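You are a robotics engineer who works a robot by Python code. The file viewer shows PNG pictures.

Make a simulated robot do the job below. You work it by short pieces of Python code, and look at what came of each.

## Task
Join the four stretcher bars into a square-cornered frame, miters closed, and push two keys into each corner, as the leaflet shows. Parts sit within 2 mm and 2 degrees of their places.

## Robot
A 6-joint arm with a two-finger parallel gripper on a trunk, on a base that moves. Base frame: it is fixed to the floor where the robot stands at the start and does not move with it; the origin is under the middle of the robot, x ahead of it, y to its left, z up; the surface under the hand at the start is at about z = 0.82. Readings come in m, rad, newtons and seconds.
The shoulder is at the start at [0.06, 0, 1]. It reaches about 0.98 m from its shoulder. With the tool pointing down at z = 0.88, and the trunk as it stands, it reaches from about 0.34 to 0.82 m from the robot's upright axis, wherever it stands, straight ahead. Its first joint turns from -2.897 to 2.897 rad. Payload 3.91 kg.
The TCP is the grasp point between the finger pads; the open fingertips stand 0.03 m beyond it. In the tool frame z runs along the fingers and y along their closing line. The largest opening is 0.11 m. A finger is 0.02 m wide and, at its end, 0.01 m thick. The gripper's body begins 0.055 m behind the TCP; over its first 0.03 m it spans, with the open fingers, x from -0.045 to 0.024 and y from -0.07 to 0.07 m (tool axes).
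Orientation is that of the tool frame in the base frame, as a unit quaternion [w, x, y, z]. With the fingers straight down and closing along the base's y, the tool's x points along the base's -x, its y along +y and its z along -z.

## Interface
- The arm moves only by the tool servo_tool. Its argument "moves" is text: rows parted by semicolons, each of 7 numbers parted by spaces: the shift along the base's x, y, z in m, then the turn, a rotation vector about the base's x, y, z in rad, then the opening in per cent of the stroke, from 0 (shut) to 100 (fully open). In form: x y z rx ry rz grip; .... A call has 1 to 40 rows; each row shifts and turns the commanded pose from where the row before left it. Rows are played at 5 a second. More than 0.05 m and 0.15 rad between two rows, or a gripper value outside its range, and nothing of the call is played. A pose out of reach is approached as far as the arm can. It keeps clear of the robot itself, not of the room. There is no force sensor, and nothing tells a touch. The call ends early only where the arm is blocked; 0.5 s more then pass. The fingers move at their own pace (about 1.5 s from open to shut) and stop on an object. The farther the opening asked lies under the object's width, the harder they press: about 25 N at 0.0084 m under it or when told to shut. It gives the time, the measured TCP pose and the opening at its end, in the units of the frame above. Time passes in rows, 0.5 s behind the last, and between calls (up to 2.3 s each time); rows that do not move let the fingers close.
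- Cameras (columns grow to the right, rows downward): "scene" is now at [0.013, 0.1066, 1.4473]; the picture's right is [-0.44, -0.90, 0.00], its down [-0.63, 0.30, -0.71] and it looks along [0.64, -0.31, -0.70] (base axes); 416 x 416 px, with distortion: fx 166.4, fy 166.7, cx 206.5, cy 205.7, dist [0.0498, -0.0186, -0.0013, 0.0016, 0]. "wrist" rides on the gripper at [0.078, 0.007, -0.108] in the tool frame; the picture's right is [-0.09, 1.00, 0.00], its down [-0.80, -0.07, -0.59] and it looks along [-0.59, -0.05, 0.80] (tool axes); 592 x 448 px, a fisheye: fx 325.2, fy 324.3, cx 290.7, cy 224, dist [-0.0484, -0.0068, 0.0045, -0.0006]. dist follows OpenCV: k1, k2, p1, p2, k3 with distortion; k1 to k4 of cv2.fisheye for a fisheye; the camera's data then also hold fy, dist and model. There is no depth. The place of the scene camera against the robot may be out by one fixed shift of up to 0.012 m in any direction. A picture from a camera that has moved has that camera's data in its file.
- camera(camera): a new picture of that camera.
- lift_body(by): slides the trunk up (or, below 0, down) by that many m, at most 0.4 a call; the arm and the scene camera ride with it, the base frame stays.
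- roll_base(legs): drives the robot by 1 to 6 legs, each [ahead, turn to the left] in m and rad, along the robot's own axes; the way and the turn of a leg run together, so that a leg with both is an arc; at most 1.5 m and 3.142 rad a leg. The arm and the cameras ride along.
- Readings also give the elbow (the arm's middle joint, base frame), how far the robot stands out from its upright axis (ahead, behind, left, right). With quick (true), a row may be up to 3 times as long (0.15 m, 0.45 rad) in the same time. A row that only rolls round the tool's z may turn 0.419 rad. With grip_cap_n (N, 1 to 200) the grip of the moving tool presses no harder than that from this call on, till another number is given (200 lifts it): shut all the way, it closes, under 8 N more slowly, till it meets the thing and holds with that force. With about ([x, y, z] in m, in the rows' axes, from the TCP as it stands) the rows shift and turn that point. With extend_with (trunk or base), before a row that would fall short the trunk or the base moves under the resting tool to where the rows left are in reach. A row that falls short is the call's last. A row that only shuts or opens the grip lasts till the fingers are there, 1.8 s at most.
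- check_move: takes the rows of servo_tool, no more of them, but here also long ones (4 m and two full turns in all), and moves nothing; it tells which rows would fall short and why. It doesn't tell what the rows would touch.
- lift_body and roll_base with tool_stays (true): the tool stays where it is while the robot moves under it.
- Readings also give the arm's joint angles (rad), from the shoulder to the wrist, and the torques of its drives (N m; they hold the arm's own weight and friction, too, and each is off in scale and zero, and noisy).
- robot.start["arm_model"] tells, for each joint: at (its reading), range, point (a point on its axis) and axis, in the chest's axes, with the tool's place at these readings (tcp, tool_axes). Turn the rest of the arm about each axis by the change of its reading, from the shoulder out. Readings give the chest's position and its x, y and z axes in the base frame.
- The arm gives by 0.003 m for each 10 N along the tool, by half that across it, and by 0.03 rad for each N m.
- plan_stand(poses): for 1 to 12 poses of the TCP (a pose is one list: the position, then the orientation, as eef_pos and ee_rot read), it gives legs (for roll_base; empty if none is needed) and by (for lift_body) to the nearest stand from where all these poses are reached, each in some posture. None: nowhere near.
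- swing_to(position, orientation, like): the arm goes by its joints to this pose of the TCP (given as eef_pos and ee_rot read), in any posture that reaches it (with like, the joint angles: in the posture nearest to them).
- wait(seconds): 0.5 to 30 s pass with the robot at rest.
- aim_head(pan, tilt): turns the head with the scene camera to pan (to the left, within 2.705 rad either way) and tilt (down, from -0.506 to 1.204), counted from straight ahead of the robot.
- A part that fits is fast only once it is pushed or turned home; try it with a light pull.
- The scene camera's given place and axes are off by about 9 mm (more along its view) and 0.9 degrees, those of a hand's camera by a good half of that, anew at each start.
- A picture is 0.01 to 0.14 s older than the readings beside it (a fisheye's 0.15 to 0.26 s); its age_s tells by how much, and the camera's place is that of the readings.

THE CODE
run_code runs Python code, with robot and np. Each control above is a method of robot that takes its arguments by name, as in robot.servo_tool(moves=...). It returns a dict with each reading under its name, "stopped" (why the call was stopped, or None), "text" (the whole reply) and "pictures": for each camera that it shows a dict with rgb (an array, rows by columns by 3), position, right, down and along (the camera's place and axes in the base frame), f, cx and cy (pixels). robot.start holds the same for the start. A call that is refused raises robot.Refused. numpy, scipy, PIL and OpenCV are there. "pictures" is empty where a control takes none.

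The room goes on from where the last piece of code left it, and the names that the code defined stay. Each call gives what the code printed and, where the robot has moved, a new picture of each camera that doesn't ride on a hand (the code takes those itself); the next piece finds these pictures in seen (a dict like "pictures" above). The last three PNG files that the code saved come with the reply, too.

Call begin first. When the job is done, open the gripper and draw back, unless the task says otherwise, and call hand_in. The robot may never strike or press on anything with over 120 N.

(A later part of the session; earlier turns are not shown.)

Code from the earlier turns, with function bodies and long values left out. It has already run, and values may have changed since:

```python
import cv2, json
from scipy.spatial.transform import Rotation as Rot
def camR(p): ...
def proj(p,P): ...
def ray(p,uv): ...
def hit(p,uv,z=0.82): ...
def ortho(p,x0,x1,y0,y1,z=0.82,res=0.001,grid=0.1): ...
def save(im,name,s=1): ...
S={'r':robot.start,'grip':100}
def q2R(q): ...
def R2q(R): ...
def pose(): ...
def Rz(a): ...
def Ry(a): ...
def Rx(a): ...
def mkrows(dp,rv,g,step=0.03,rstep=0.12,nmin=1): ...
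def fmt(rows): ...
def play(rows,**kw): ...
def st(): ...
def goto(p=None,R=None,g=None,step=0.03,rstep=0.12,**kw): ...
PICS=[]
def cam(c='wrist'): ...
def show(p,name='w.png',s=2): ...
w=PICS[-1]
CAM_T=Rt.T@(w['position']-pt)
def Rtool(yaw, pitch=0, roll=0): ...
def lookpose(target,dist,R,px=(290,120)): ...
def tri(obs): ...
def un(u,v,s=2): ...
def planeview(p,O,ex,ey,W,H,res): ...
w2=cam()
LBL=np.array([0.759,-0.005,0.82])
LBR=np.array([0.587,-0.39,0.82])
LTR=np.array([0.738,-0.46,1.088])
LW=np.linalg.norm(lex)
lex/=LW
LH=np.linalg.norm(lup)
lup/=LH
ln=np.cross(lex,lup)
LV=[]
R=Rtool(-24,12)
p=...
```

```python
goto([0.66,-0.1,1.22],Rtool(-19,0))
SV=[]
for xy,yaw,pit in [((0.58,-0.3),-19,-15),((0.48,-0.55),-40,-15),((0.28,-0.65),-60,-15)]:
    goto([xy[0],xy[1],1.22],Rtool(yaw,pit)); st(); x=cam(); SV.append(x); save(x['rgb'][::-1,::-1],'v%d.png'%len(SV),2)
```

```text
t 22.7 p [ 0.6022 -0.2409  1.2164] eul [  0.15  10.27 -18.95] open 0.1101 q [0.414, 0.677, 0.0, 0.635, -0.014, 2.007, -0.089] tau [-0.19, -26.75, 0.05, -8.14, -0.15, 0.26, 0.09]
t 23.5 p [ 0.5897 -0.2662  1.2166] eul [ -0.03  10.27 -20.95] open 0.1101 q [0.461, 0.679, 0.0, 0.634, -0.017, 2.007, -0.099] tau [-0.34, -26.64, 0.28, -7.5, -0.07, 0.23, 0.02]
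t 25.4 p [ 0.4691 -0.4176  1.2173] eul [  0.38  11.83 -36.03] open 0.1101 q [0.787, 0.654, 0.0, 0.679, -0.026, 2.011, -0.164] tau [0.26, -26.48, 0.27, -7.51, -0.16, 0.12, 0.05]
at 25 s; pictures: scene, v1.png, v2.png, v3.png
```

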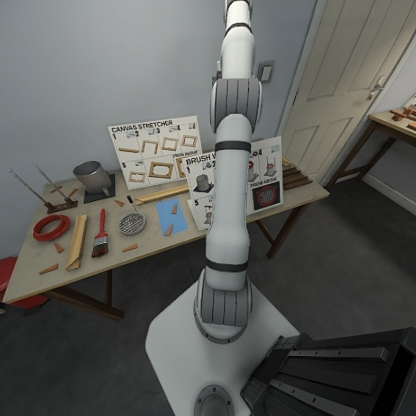

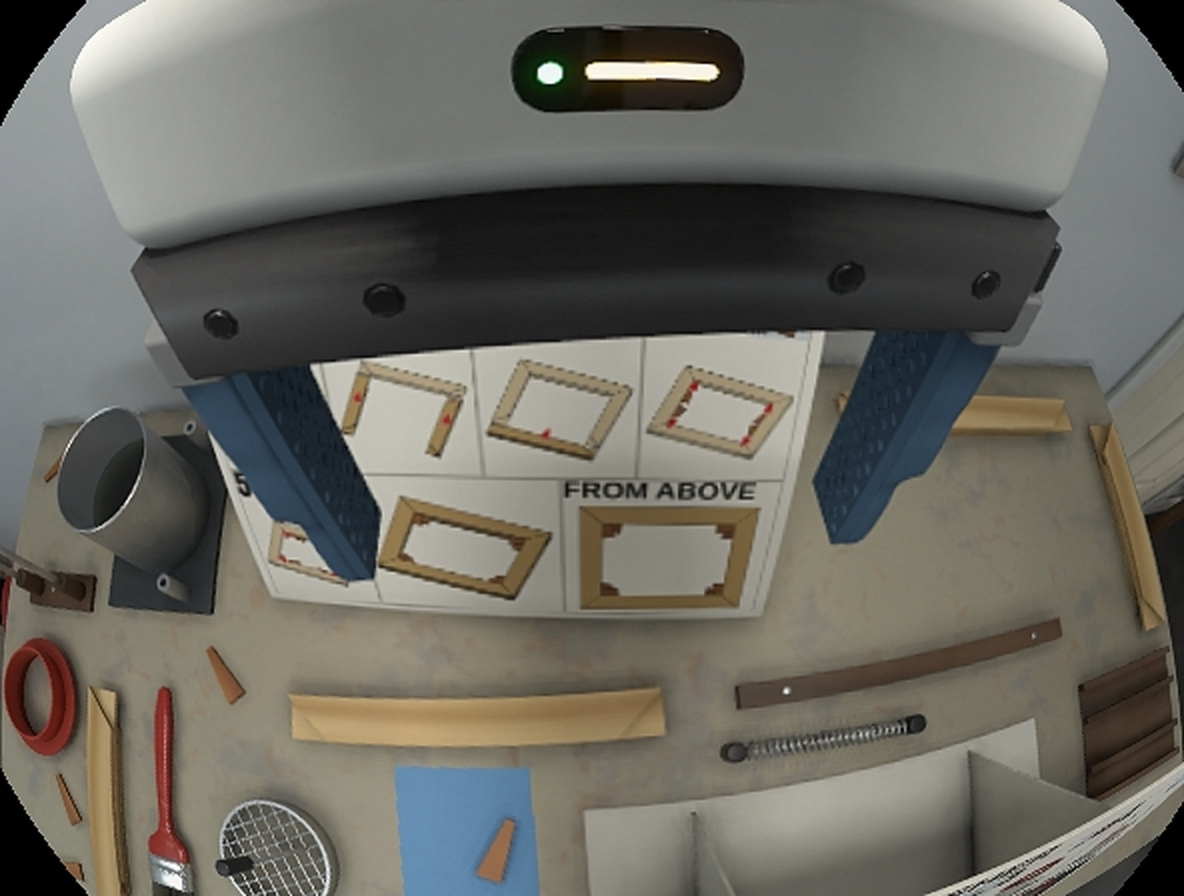

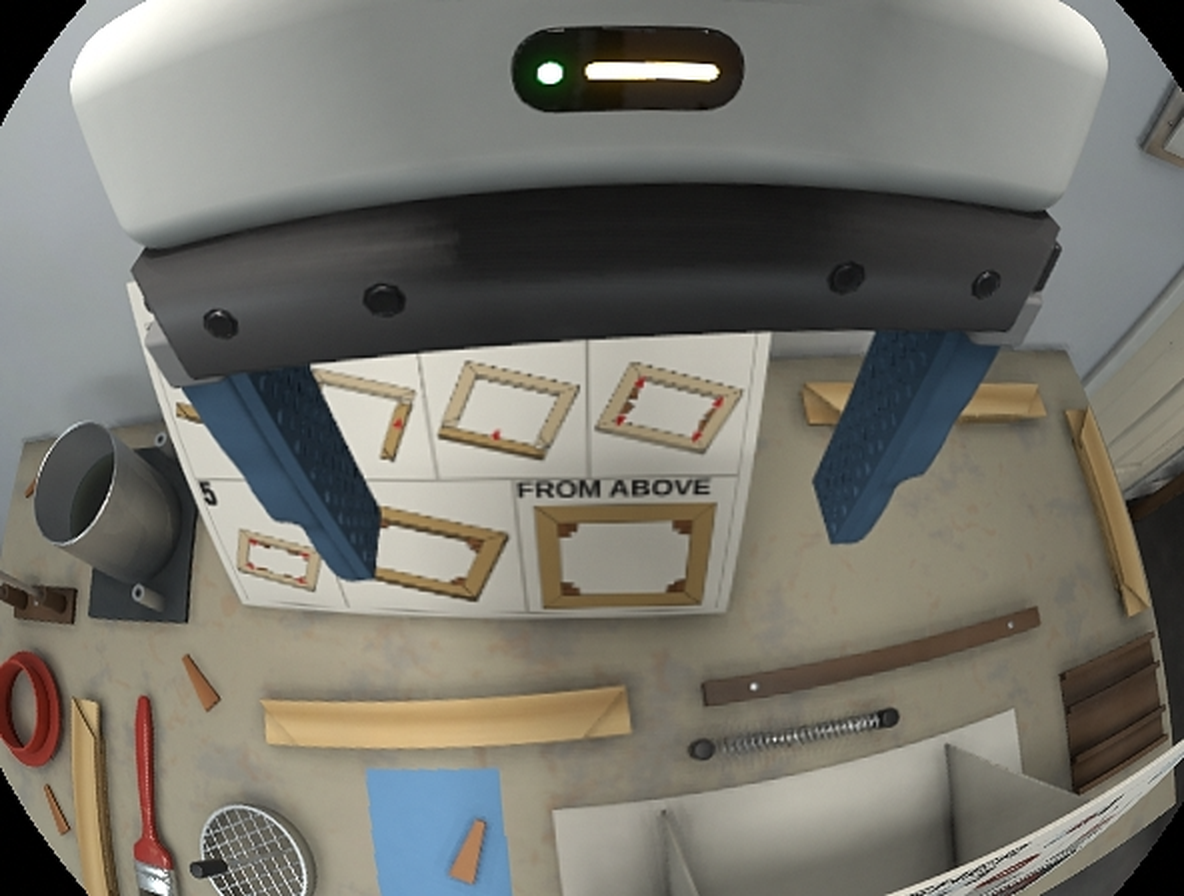

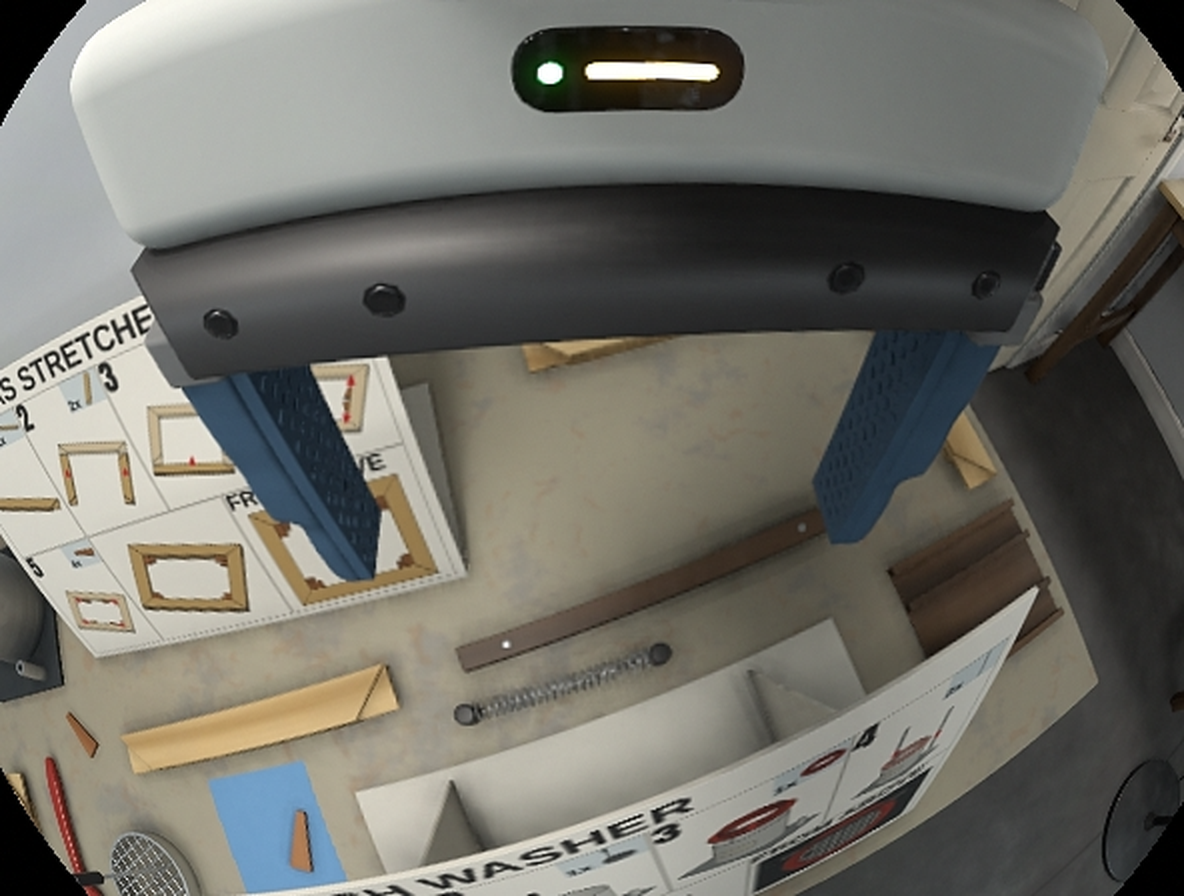

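```python
TA=-19.0
def T2B(P):
    P=np.asarray(P,float); return P@Rz(TA).T
def B2T(P):
    P=np.asarray(P,float); return P@Rz(TA)
GM=np.ones((896,1184),np.uint8)
cv2.fillPoly(GM,[np.array([(0,0),(1184,0),(1184,130),(1115,130),(1070,240),(1050,350),(1005,355),(935,480),(865,552),(825,552),(806,480),(868,340),(600,348),(322,372),(388,510),(384,588),(335,588),(265,525),(175,392),(140,350),(125,265),(65,110),(0,130)])],0)
GM=cv2.resize(GM,(592,448),interpolation=cv2.INTER_NEAREST)[::-1,::-1].copy()
yy,xx=np.mgrid[:448,:592]; GM[np.hypot(xx-290.7,yy-224)>325]=0
def tgrid(x0,x1,y0,y1,z,res):
    xs=x1-res*np.arange(int(round((x1-x0)/res))); ys=y1-res*np.arange(int(round((y1-y0)/res)))
    X,Y=np.meshgrid(xs,ys,indexing='ij'); return T2B(np.stack([X,Y,np.full_like(X,z)],-1))
def drawgrid(im,x0,x1,y0,y1,res,grid,f='%.2f'):
    for x in np.arange(np.ceil(x0/grid)*grid,x1,grid):
        r=int(round((x1-x)/res)); im[min(r,len(im)-1),::6]=(0,255,255); cv2.putText(im,f%x,(2,r-2),0,0.4,(255,255,0),1)
    for y in np.arange(np.ceil(y0/grid)*grid,y1,grid):
        c=int(round((y1-y)/res)); im[::6,min(c,im.shape[1]-1)]=(0,255,255); cv2.putText(im,f%y,(c+2,12),0,0.4,(255,255,0),1)
def mosaic(ps,x0,x1,y0,y1,z=0.82,res=0.001,grid=0.1,mask=True):
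    P=tgrid(x0,x1,y0,y1,z,res); best=np.full(P.shape[:2],-1e9); out=np.zeros(P.shape,np.uint8)
    for p in ps:
        uv=proj(p,P).astype(np.float32); im=cv2.remap(p['rgb'],uv[...,0],uv[...,1],cv2.INTER_CUBIC)
        m=cv2.remap(GM if mask else np.ones_like(GM),uv[...,0],uv[...,1],cv2.INTER_NEAREST)>0
        d=P-p['position']; sc=-np.hypot(d[...,0],d[...,1]); k=m&(sc>best); out[k]=im[k]; best[k]=sc[k]
    if grid: drawgrid(out,x0,x1,y0,y1,res,grid,'%.2f' if grid>=0.01 else '%.3f')
    return out
save(mosaic([w]+SV,0.25,1.0,-0.85,0.75,res=0.0011),'o.png')
```

```text
at 25 s; pictures: o.png
```

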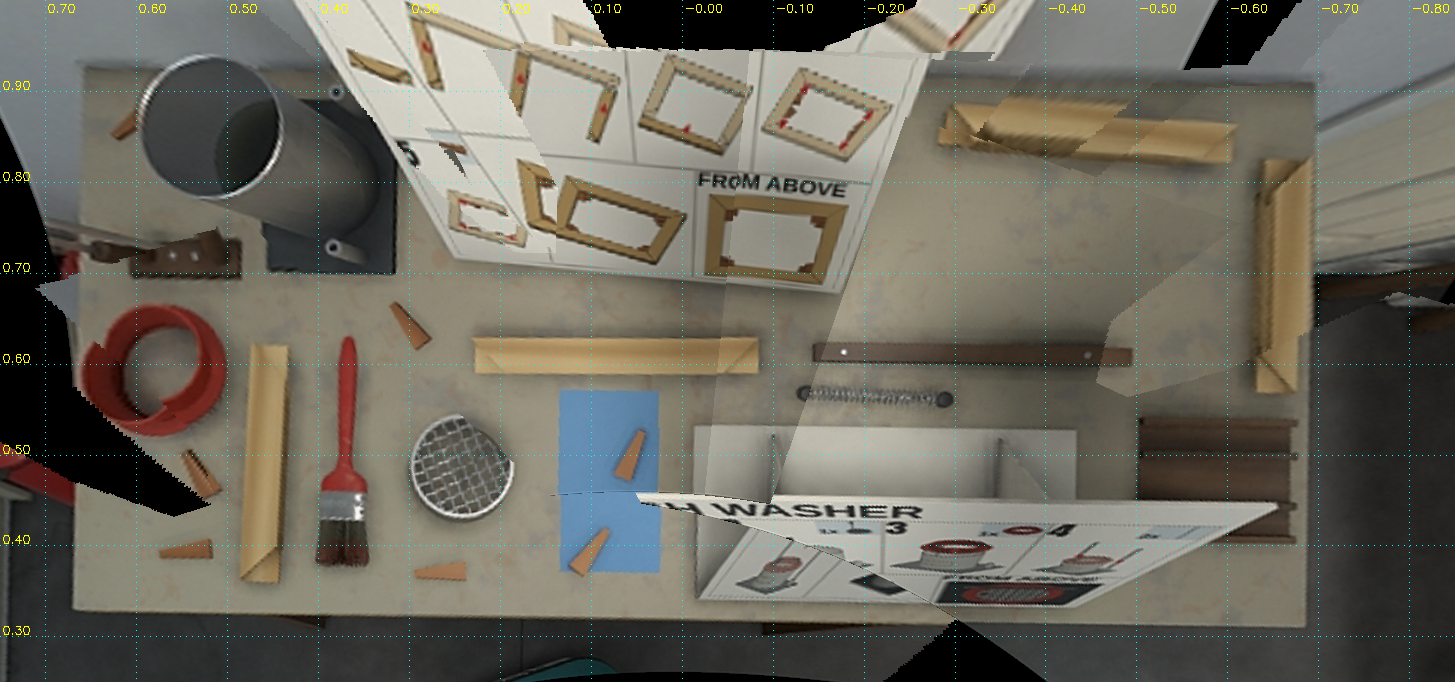

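```python
for p in PICS:
    if p['name']=='wrist':
        pt,Rt=p['tcp']; print(Rt.T@(p['position']-pt),Rot.from_matrix(Rt.T@camR(p)).as_rotvec())
def goto(p=None,R=None,g=None,step=0.03,rstep=0.12,warn=True,**kw):
    p0,Rc=pose()
    if g is None: g=S['grip']
    dp=np.zeros(3) if p is None else np.array(p)-p0
    rv=np.zeros(3) if R is None else Rot.from_matrix(R@Rc.T).as_rotvec()
    r=play(mkrows(dp,rv,g,step,rstep),**kw)
    p1,R1=pose()
    e=np.linalg.norm(p1-p0-dp); a=np.degrees(Rot.from_matrix(R1@(Rot.from_rotvec(rv).as_matrix()@Rc).T).magnitude())
    if warn and (e>0.006 or a>2): 
        print('SHORT by',round(e,4),round(a,1)); print(r['text'][:400]); raise RuntimeError('move fell short')
    return r
def RT(yaw,pitch=0,roll=0): return Rtool(yaw+TA,pitch,roll)
goto(T2B([0.58,-0.2,1.22]),RT(0,0))
goto(T2B([0.55,0.15,1.2]),RT(0,0))
R=RT(0,0); p=lookpose(T2B([0.61,0.19,0.83]),0.21,R,(290,110)); print(B2T(p))
goto(p,R); st(); a1=cam(); save(a1['rgb'][::-1,::-1],'w.png',2)
```

```text
[ 0.0789  0.0077 -0.1081] [-0.4818 -0.5238  1.5953]
[ 0.0797  0.0083 -0.1094] [-0.4823 -0.5276  1.5991]
[ 0.0784  0.0061 -0.1059] [-0.4801 -0.5282  1.5974]
[ 0.0786  0.0052 -0.1072] [-0.4788 -0.5266  1.5971]
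[ 0.0784  0.0086 -0.1085] [-0.4807 -0.5258  1.597 ]
[ 0.0772  0.0081 -0.106 ] [-0.4833 -0.5236  1.5952]
[ 0.079   0.0073 -0.1068] [-0.4814 -0.5264  1.5955]
[ 0.0785  0.0066 -0.1076] [-0.4827 -0.5281  1.5971]
[ 0.0798  0.0069 -0.1061] [-0.484  -0.5257  1.5991]
[0.6308 0.1876 0.9236]
t 31.9 p [ 0.6581 -0.0273  0.9231] eul [  0.21   0.15 -18.75] open 0.1101 q [0.049, 0.639, 0.0, 1.511, 0.007, 0.991, 0.274] tau [0.12, -25.86, 0.25, -7.46, 0.02, -0.19, 0.04]
at 32 s; pictures: scene, w.png
```

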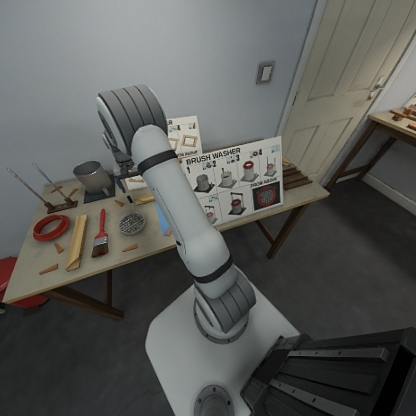

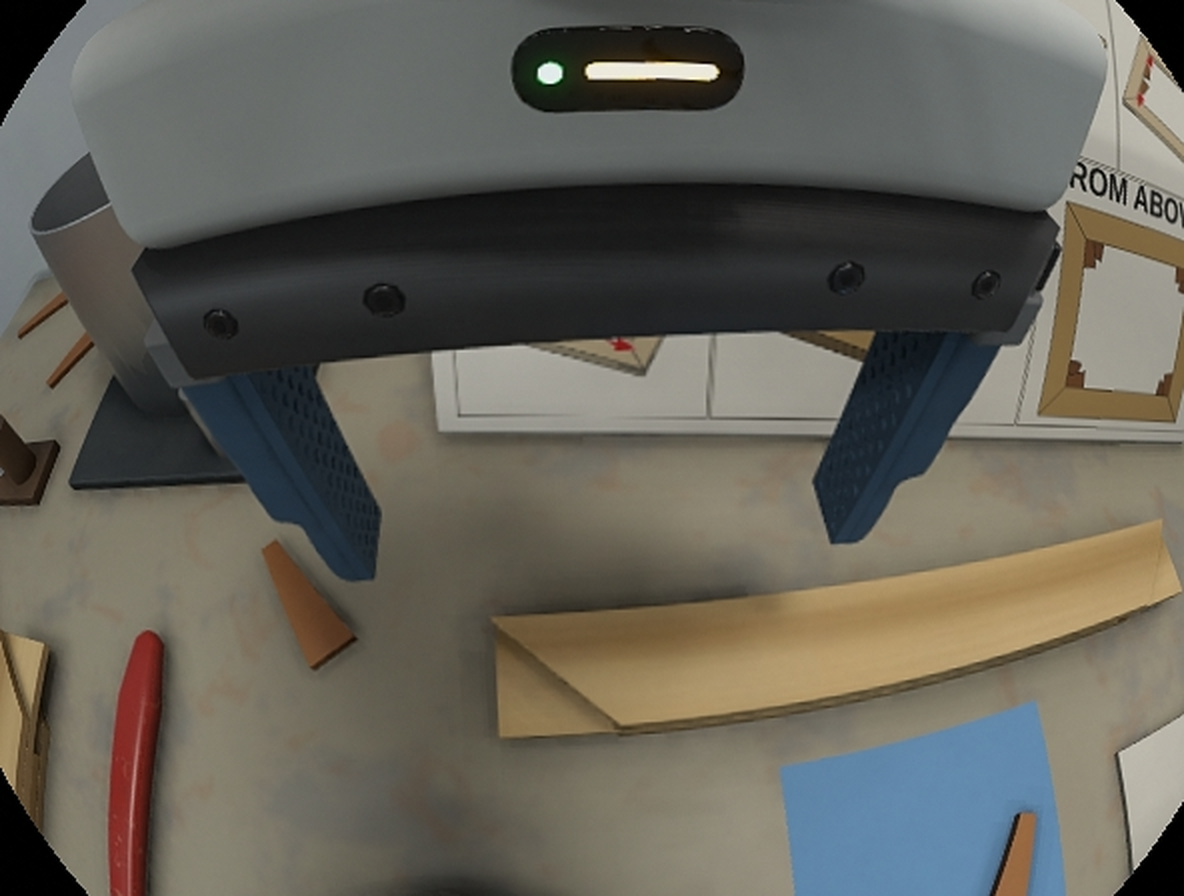

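```python
for i in range(3):
    r=robot.camera(camera='wrist'); print([k for k in r if k not in('pictures','text')], r['pictures']['wrist']['position'],r['pictures']['wrist']['along'],r.get('eef_pos'))
    r=robot.wait(seconds=0.5); print(r['eef_pos'],r['ee_rot'],r['joint angles'],r['chest position'],r['robot x, y, heading'],r['joint torques'])
def vview(p,target,W=0.1,H=0.075,n=1000,up=(0,0,1)):
    # pinhole-like view centred on target, W x H metres at the target's range
    d=np.array(target)-p['position']; d/=np.linalg.norm(d)
    ex=np.cross(d,up); ex/=np.linalg.norm(ex); ey=np.cross(d,ex)
    return planeview(p,np.array(target)-ex*W/2-ey*H/2,ex,ey,W,H,W/n)
def avgcam(n=3):
    ps=[robot.camera(camera='wrist')['pictures']['wrist'] for i in range(n)]
    p=ps[-1]; p['rgb']=np.mean([q['rgb'].astype(np.float32) for q in ps],0).round().astype(np.uint8); return p
a1=cam()
save(vview(a1,T2B([0.60,0.19,0.83]),0.12,0.08,up=T2B([1,0,0])),'z.png')
```

```text
['stopped', 'taken'] [0.5864 0.0021 1.0301] [ 0.5422 -0.2369 -0.8062] None
[0.6581, -0.0281, 0.9213] [-0.001, 0.163, 0.987, 0.002] [0.049, 0.639, 0.0, 1.513, 0.007, 0.99, 0.274] [0.0006, -0.0011, 1.0002] [-0.0008, 0.0, 0.001] [-0.05, -25.7, 0.5, -7.97, -0.03, -0.1, 0.06]
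['stopped', 'taken'] [0.5865 0.0028 1.0294] [ 0.5433 -0.235  -0.8061] None
[0.6582, -0.0281, 0.9214] [-0.001, 0.163, 0.987, 0.002] [0.049, 0.639, 0.0, 1.513, 0.007, 0.99, 0.274] [0.0005, -0.0011, 1.0002] [-0.0008, 0.0, 0.001] [0.22, -25.6, 0.27, -7.76, 0.01, -0.07, 0.01]
['stopped', 'taken'] [0.5866 0.0029 1.0295] [ 0.5434 -0.235  -0.806 ] None
[0.6581, -0.0281, 0.9214] [-0.001, 0.163, 0.987, 0.002] [0.049, 0.639, 0.0, 1.513, 0.007, 0.99, 0.274] [0.0005, -0.0011, 1.0002] [-0.0008, 0.0, 0.001] [-0.15, -26.03, -0.03, -7.78, -0.05, -0.05, 0.04]
at 33 s; pictures: scene, z.png
```

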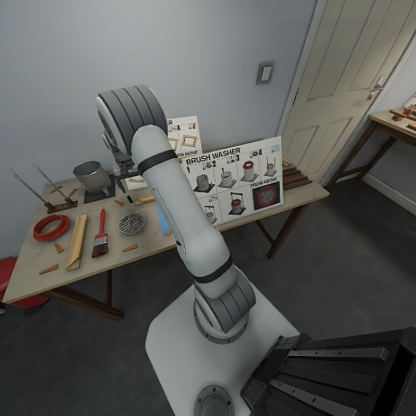

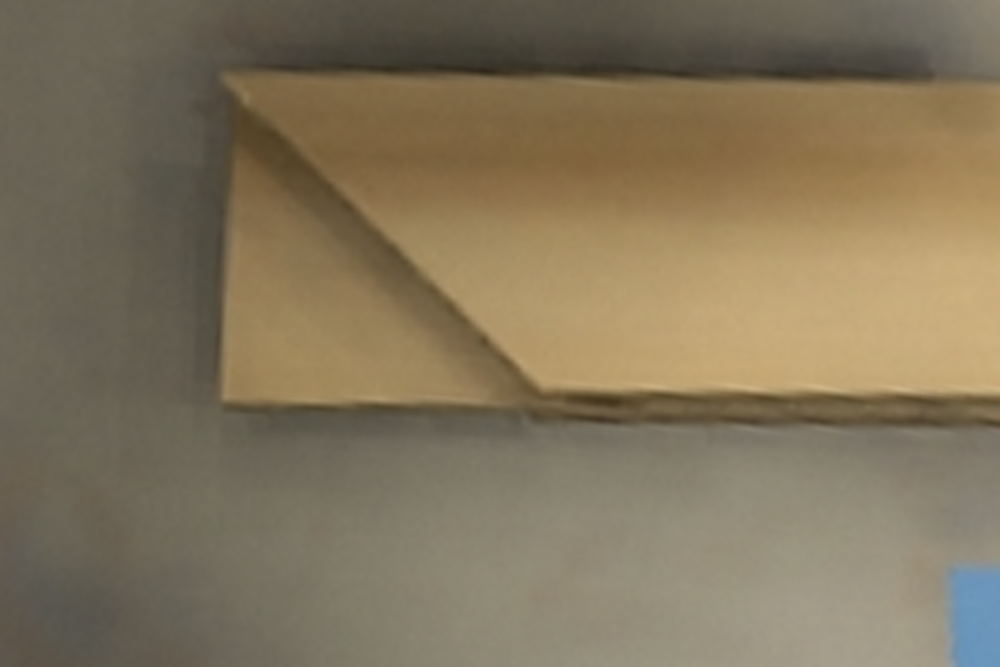

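```python
def settle(t=0.5):
    S['r']=robot.wait(seconds=t); return S['r']
def cam(c='wrist',wait=0.6):
    if wait: settle(wait)
    r=robot.camera(camera=c); p=r['pictures'][c]; p['tcp']=pose(); p['name']=c; p['q']=S['r']['joint angles']; p['open']=S['r']['opening']; PICS.append(p); p['id']=len(PICS)-1; return p
goto(T2B([0.56,0.15,1.2]),RT(0,0)); settle(); st()
# does a new call start from the commanded or the measured pose?
for i in range(3):
    play([[0,0,0,0,0,0,100]]); settle(); st()
for i in range(3):
    play([[0.0005,0,0,0,0,0,100]]); settle(); st()
goto([0.25,0.35,1.2],Rtool(40))
S['r']=robot.aim_head(pan=-1.5,tilt=0.7); s2=cam('scene'); save(s2['rgb'],'s.png',2.5)
S['r']=robot.aim_head(pan=-2.6,tilt=0.7); s3=cam('scene'); save(s3['rgb'],'s2.png',2)
```

```text
t 36.3 p [ 0.5785 -0.0423  1.1994] eul [  0.09   0.13 -19.11] open 0.1101 q [0.082, 0.286, 0.0, 1.3, 0.002, 1.555, 0.251] tau [0.14, -19.22, 0.23, -8.41, -0.05, -0.14, 0.03]
t 37.0 p [ 0.5785 -0.0423  1.1993] eul [  0.09   0.13 -19.11] open 0.1101 q [0.082, 0.286, 0.0, 1.3, 0.002, 1.555, 0.251] tau [0.0, -19.35, 0.29, -8.52, -0.04, -0.07, 0.03]
t 37.8 p [ 0.5785 -0.0423  1.1994] eul [  0.09   0.13 -19.11] open 0.1101 q [0.082, 0.286, 0.0, 1.3, 0.002, 1.555, 0.251] tau [0.16, -19.55, 0.2, -8.47, -0.02, -0.02, 0.02]
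t 38.6 p [ 0.5785 -0.0423  1.1994] eul [  0.09   0.13 -19.11] open 0.1101 q [0.082, 0.286, 0.0, 1.3, 0.002, 1.555, 0.251] tau [0.39, -19.48, 0.33, -8.55, -0.01, -0.09, 0.02]
t 39.4 p [ 0.5785 -0.0423  1.1994] eul [  0.09   0.13 -19.11] open 0.1101 q [0.082, 0.286, 0.0, 1.3, 0.002, 1.555, 0.251] tau [-0.02, -19.24, 0.61, -8.17, 0.0, -0.06, 0.03]
t 40.6 p [ 0.579  -0.0422  1.1999] eul [  0.09   0.13 -19.11] open 0.1101 q [0.082, 0.29, 0.0, 1.297, 0.002, 1.555, 0.251] tau [0.16, -19.35, 0.36, -8.55, 0.0, -0.12, 0.06]
t 41.3 p [ 0.579  -0.0422  1.1998] eul [  0.09   0.13 -19.11] open 0.1101 q [0.082, 0.29, 0.0, 1.297, 0.002, 1.555, 0.251] tau [0.39, -19.24, 0.34, -8.56, -0.05, -0.1, 0.03]
at 50 s; pictures: scene, s.png, s2.png
```

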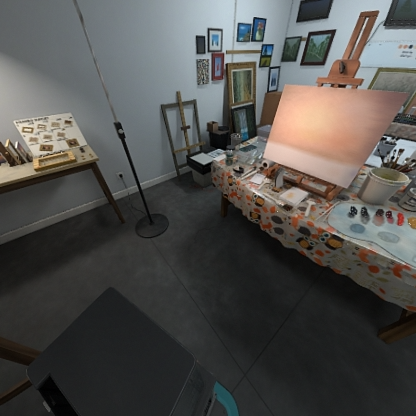

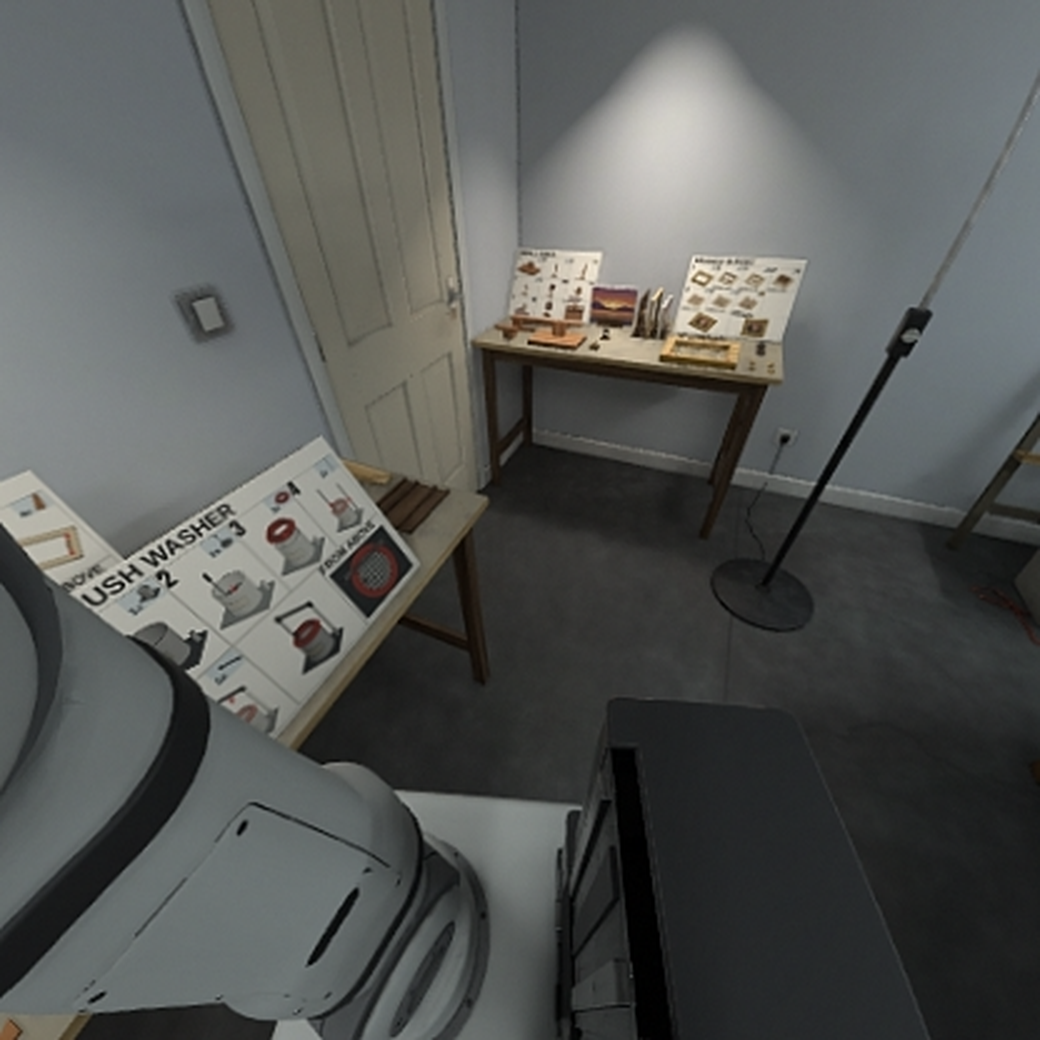

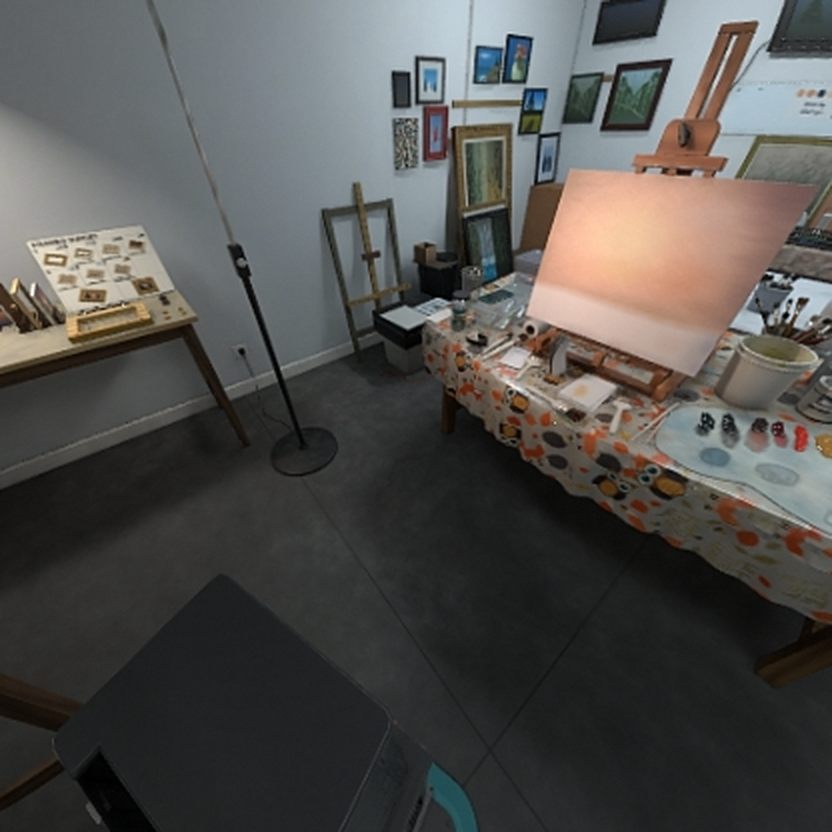

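```python
def smos(ps,x0,x1,y0,y1,z,res,grid):
    P=tgrid(x0,x1,y0,y1,z,res); best=np.full(P.shape[:2],-1e9); out=np.zeros(P.shape,np.uint8)
    for p in ps:
        uv=proj(p,P).astype(np.float32); im=cv2.remap(p['rgb'],uv[...,0],uv[...,1],cv2.INTER_CUBIC)
        m=(uv[...,0]>0)&(uv[...,0]<415)&(uv[...,1]>0)&(uv[...,1]<415)
        sc=-np.abs(uv[...,0]-206); k=m&(sc>best); out[k]=im[k]; best[k]=sc[k]
    out=(255*(out/255.)**0.6).astype(np.uint8)
    drawgrid(out,x0,x1,y0,y1,res,grid); return out
goto([0.33,-0.2,1.25],Rtool(-30))
S['r']=robot.aim_head(pan=0.9,tilt=0.8); s4=cam('scene')
S['r']=robot.aim_head(pan=2.3,tilt=0.8); s5=cam('scene')
save(smos([s2,s3,s4,s5],-1.6,1.2,-2.6,1.6,0,0.0035,0.5),'o.png')
print(B2T(hit(s2,[(487/2.5,500/2.5)])),B2T(hit(s2,[(473/2.5,342/2.5),(782/2.5,380/2.5)],0.8)))
S['r']=robot.aim_head(pan=0,tilt=0.8)
```

```text
[[ 0.3038 -0.6943  0.82  ]] [[ 0.908  -1.7723  0.8   ]
 [-0.3952 -1.8213  0.8   ]]
at 63 s; pictures: scene, o.png
```

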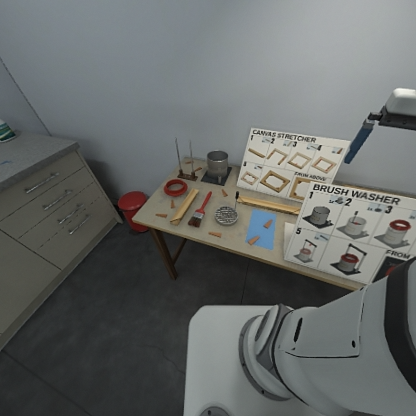

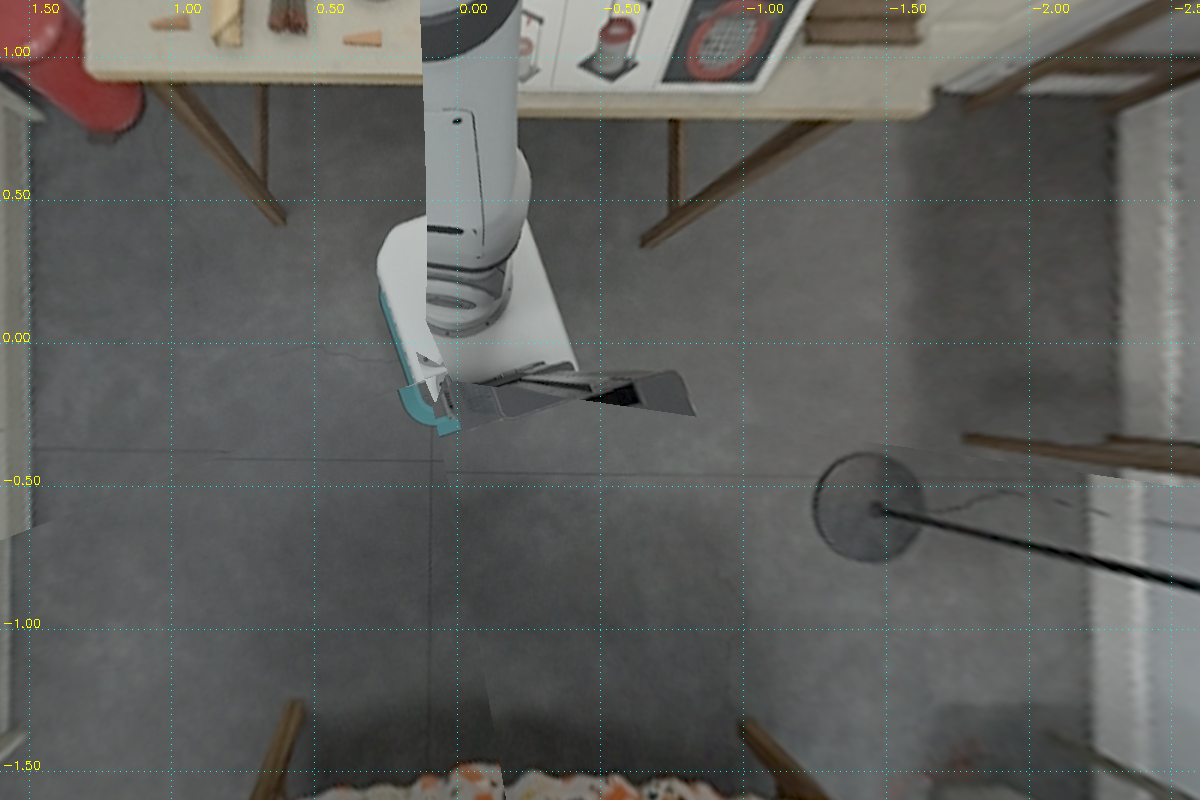

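```python
def chk(p,R):
    p0,Rc=pose()
    t=robot.check_move(moves=fmt([list(np.array(p)-p0)+list(Rot.from_matrix(R@Rc.T).as_rotvec())+[S['grip']]]))['text']; return t
goto(T2B([0.4,0.3,1.15]),RT(30,0))
for yaw,pit in [(45,40),(70,40),(45,50)]:
    R=RT(yaw,pit); p=lookpose(T2B([0.39,0.45,0.83]),0.17,R,(290,95))
    print(yaw,pit,B2T(p),'cam',B2T(p+R@CAM_T),'tip',B2T(p+R[:,2]*0.03),'wrist',B2T(p-R[:,2]*0.205),chk(p,R))
```

```text
45 40 [0.3883 0.4425 0.8993] cam [0.291  0.3561 0.9314] tip [0.402  0.4562 0.8763] wrist [0.2952 0.3494 1.0564] would fall short: row 1 (row 1: the arm can't take that pose from this posture; short by 0.032 m and 0.087 rad; another posture of the arm reaches the last pose; with extend_with the robot looks for a place from which the rows are in reach)
70 40 [0.3917 0.4425 0.8993] cam [0.34   0.3231 0.9314] tip [0.3983 0.4607 0.8763] wrist [0.3466 0.3187 1.0564] every row is in reach
45 50 [0.3799 0.4341 0.8971] cam [0.28   0.3451 0.9062] tip [0.3962 0.4503 0.8779] wrist [0.2689 0.3231 1.0289] would fall short: row 1 (row 1: the arm can't take that pose from this posture; short by 0.068 m and 0.209 rad; another posture of the arm reaches the last pose; with extend_with the robot looks for a place from which the rows are in reach)
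at 66 s; pictures: scene
```

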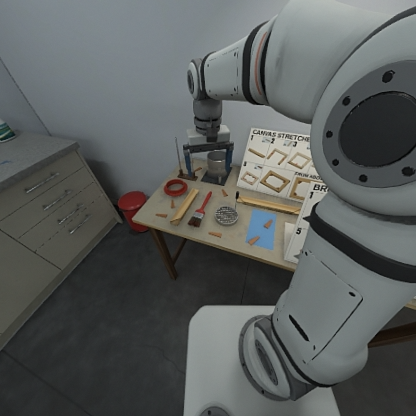

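```python
R=RT(75,42); p=lookpose(T2B([0.395,0.45,0.83]),0.17,R,(290,95))
goto(p+[0,0,0.12],R); goto(p,R,step=0.02)
c1=cam(); st(); save(c1['rgb'][::-1,::-1],'w.png',2)
save(vview(c1,T2B([0.395,0.45,0.83]),0.1,0.07),'z.png')
```

```text
t 71.0 p [0.5215 0.2869 0.8981] eul [ -0.29 -42.38  56.16] open 0.1101 q [-0.424, 0.424, 0.0, 2.185, 1.902, 0.38, -2.354] tau [0.01, -19.55, 0.11, -5.97, 0.08, 0.53, 0.11]
at 71 s; pictures: scene, w.png, z.png
```

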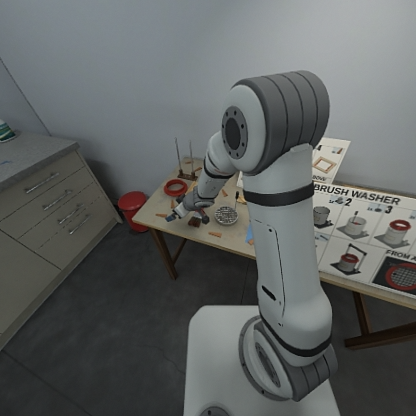

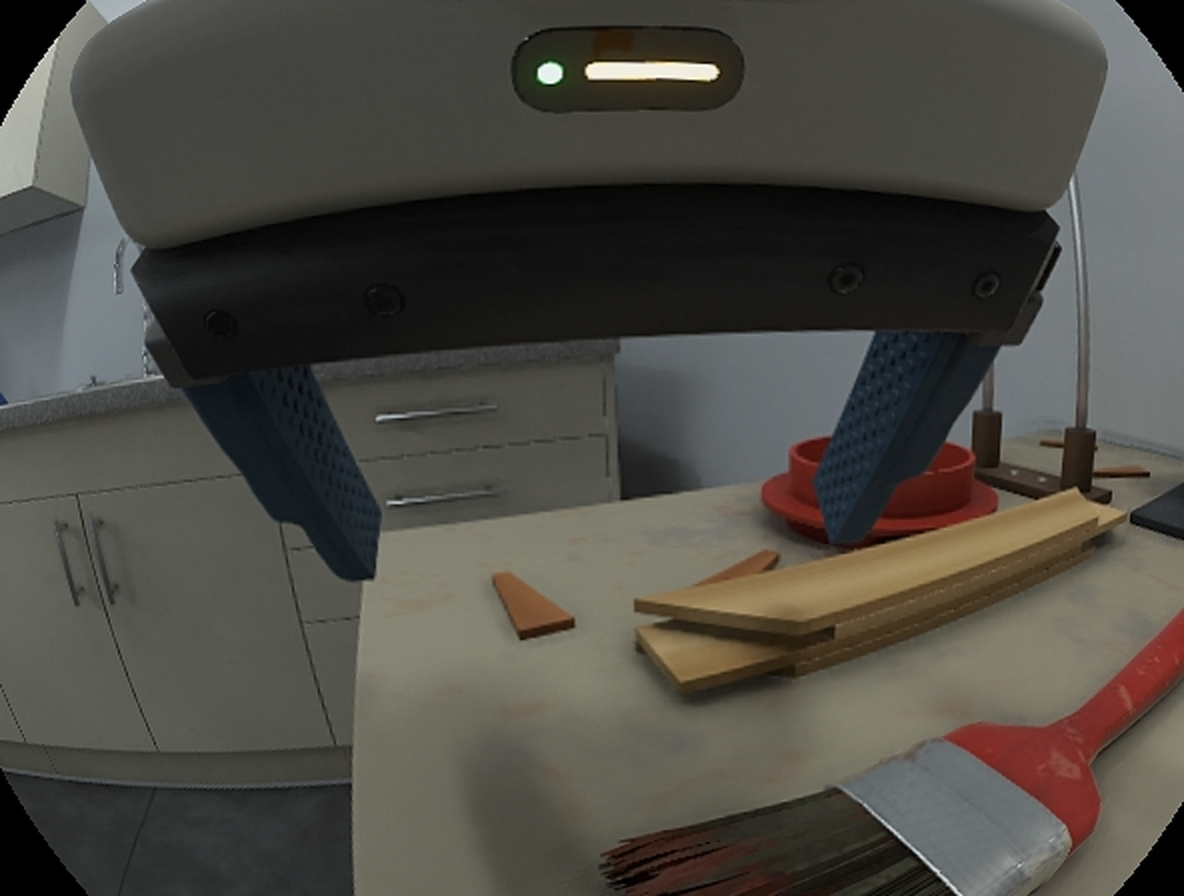

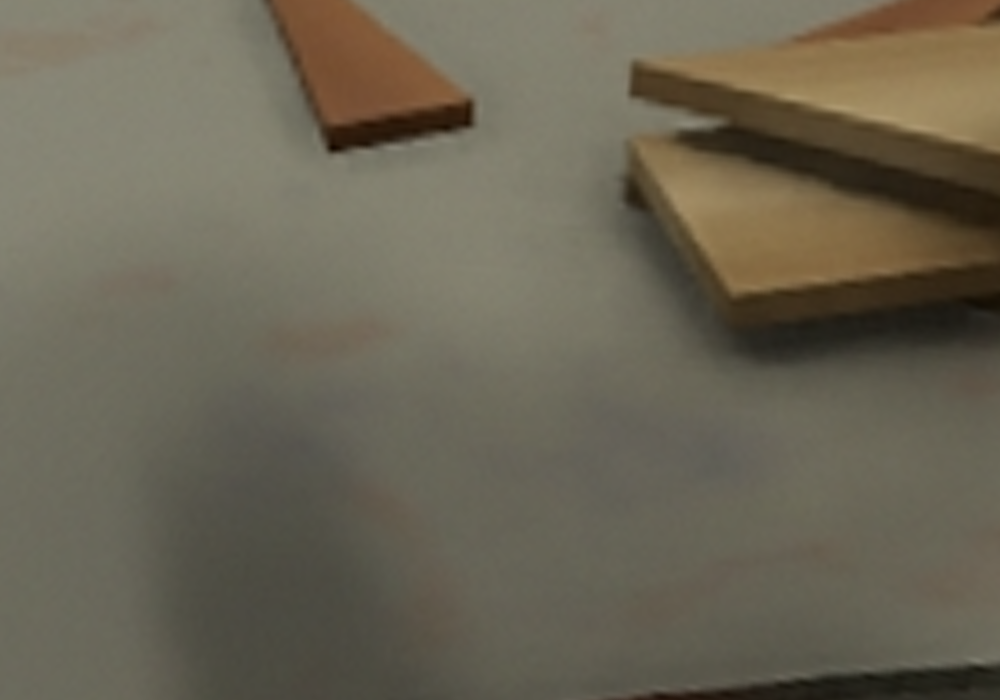

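```python
def cam(c='wrist',wait=0.6,n=1):
    if wait: settle(wait)
    ps=[robot.camera(camera=c)['pictures'][c] for i in range(n)]; p=ps[-1]
    if n>1: p['rgb']=np.mean([q['rgb'].astype(np.float32) for q in ps],0).round().astype(np.uint8)
    p['tcp']=pose(); p['name']=c; p['q']=S['r']['joint angles']; p['open']=S['r']['opening']; PICS.append(p); p['id']=len(PICS)-1; return p
def gam(im,g=0.6): return (255*(im/255.)**g).astype(np.uint8)
c1=cam(n=4)
save(gam(vview(c1,T2B([0.435,0.45,0.83]),0.1,0.05,1300)),'z.png')
R=RT(90,42); p=lookpose(T2B([0.44,0.45,0.83]),0.15,R,(290,80)); print(B2T(p),B2T(p+R[:,2]*0.03),B2T(p+R@CAM_T))
goto(p,R,step=0.02); c2=cam(n=4); save(c2['rgb'][::-1,::-1],'w.png',2)
save(gam(vview(c2,T2B([0.42,0.45,0.83]),0.09,0.05,1300)),'z2.png')
```

```text
[0.4451 0.4618 0.8934] [0.4451 0.4818 0.8711] [0.4374 0.3308 0.921 ]
at 73 s; pictures: scene, z.png, w.png, z2.png
```

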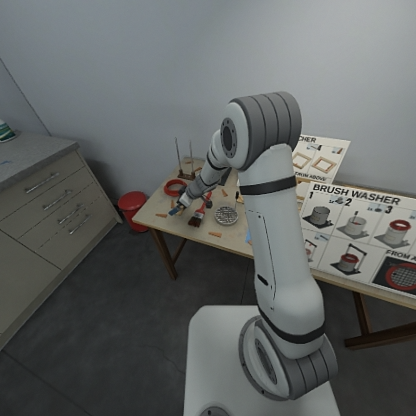

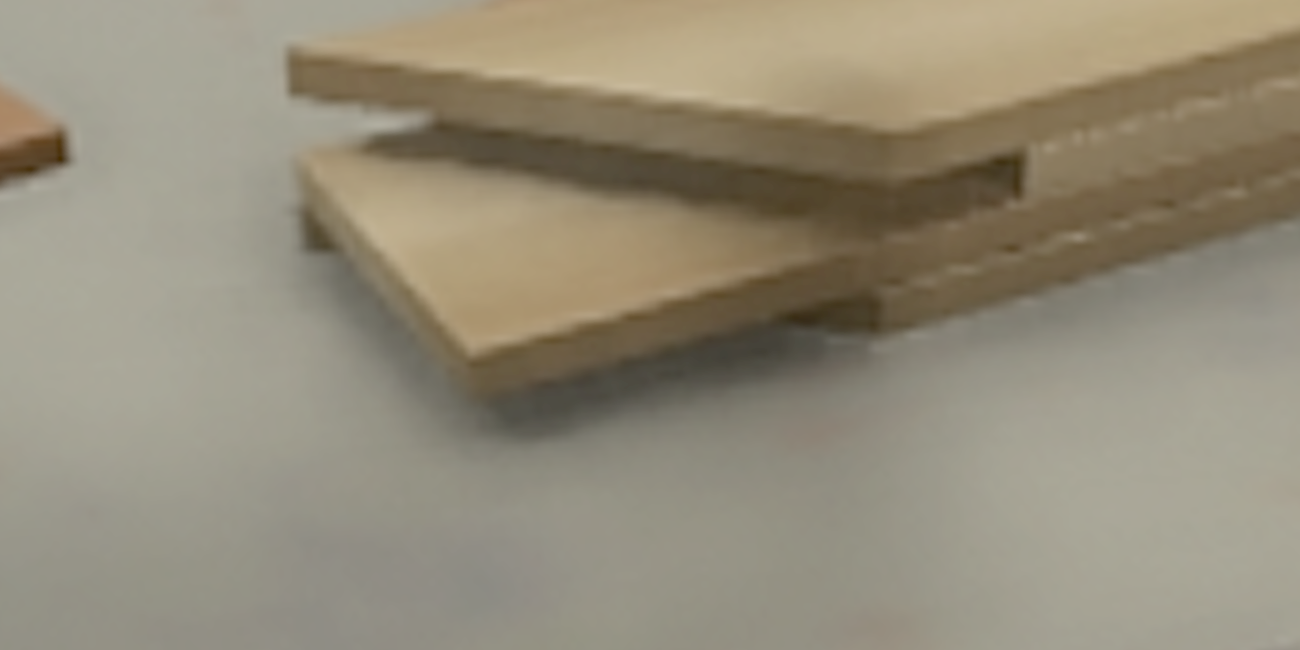

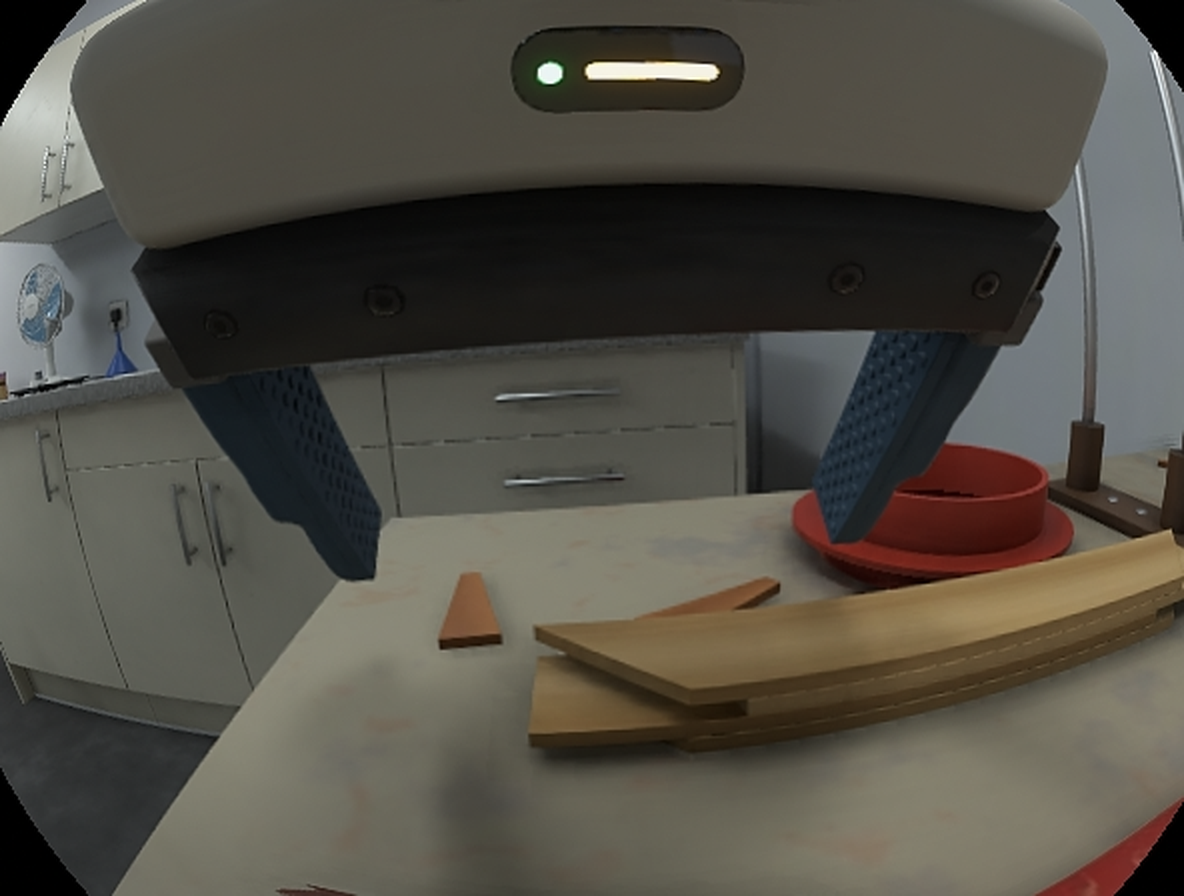

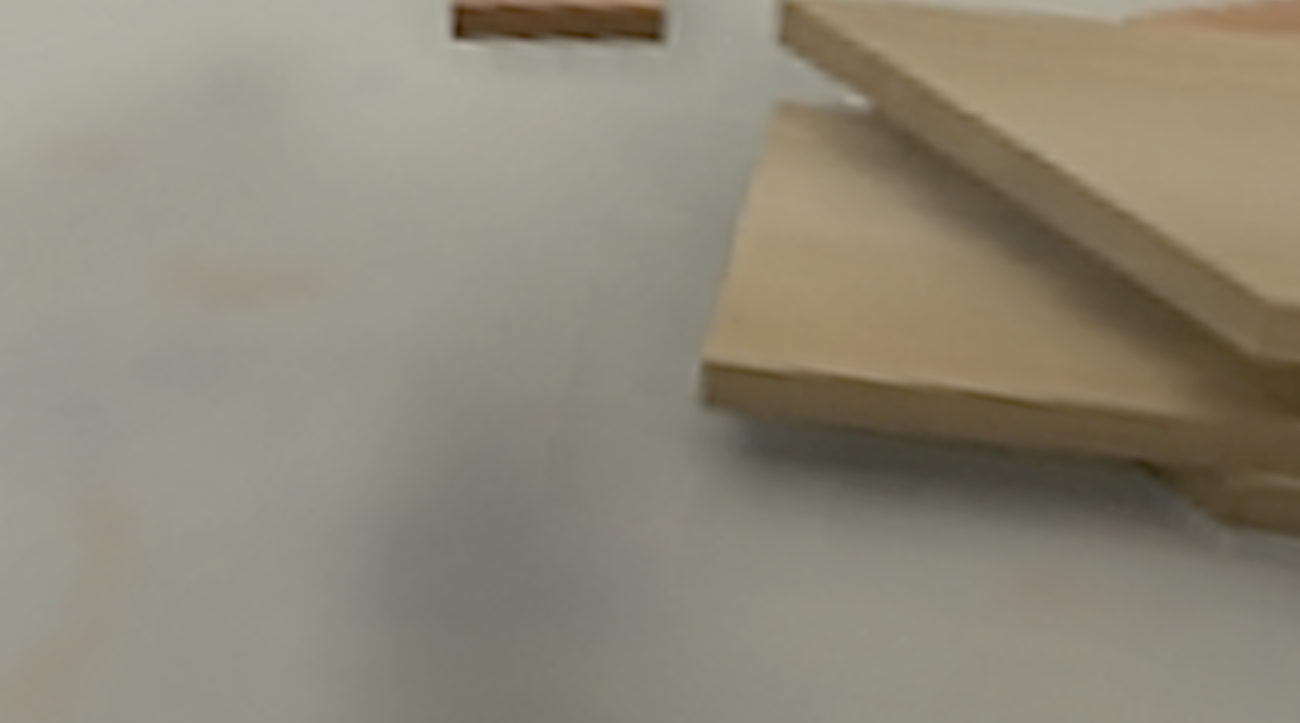

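```python
goto(pose()[0]+[0,0,0.12],step=0.03)
goto(T2B([0.47,0.42,1.05]),RT(45,0)); c3=cam(); st()
save(np.hstack([mosaic([p],0.3,0.7,0.3,0.65,res=0.0008,grid=0.05) for p in (w,c2,c3)]),'o.png')
save(c3['rgb'][::-1,::-1],'w.png',2)
```

```text
t 77.2 p [0.5812 0.2443 1.0488] eul [ 0.12 -0.5  26.24] open 0.1101 q [-0.436, 0.463, 0.0, 1.447, 0.002, 1.227, -0.021] tau [0.18, -23.15, 0.3, -8.01, -0.01, -0.12, 0.0]
at 77 s; pictures: scene, o.png, w.png
```

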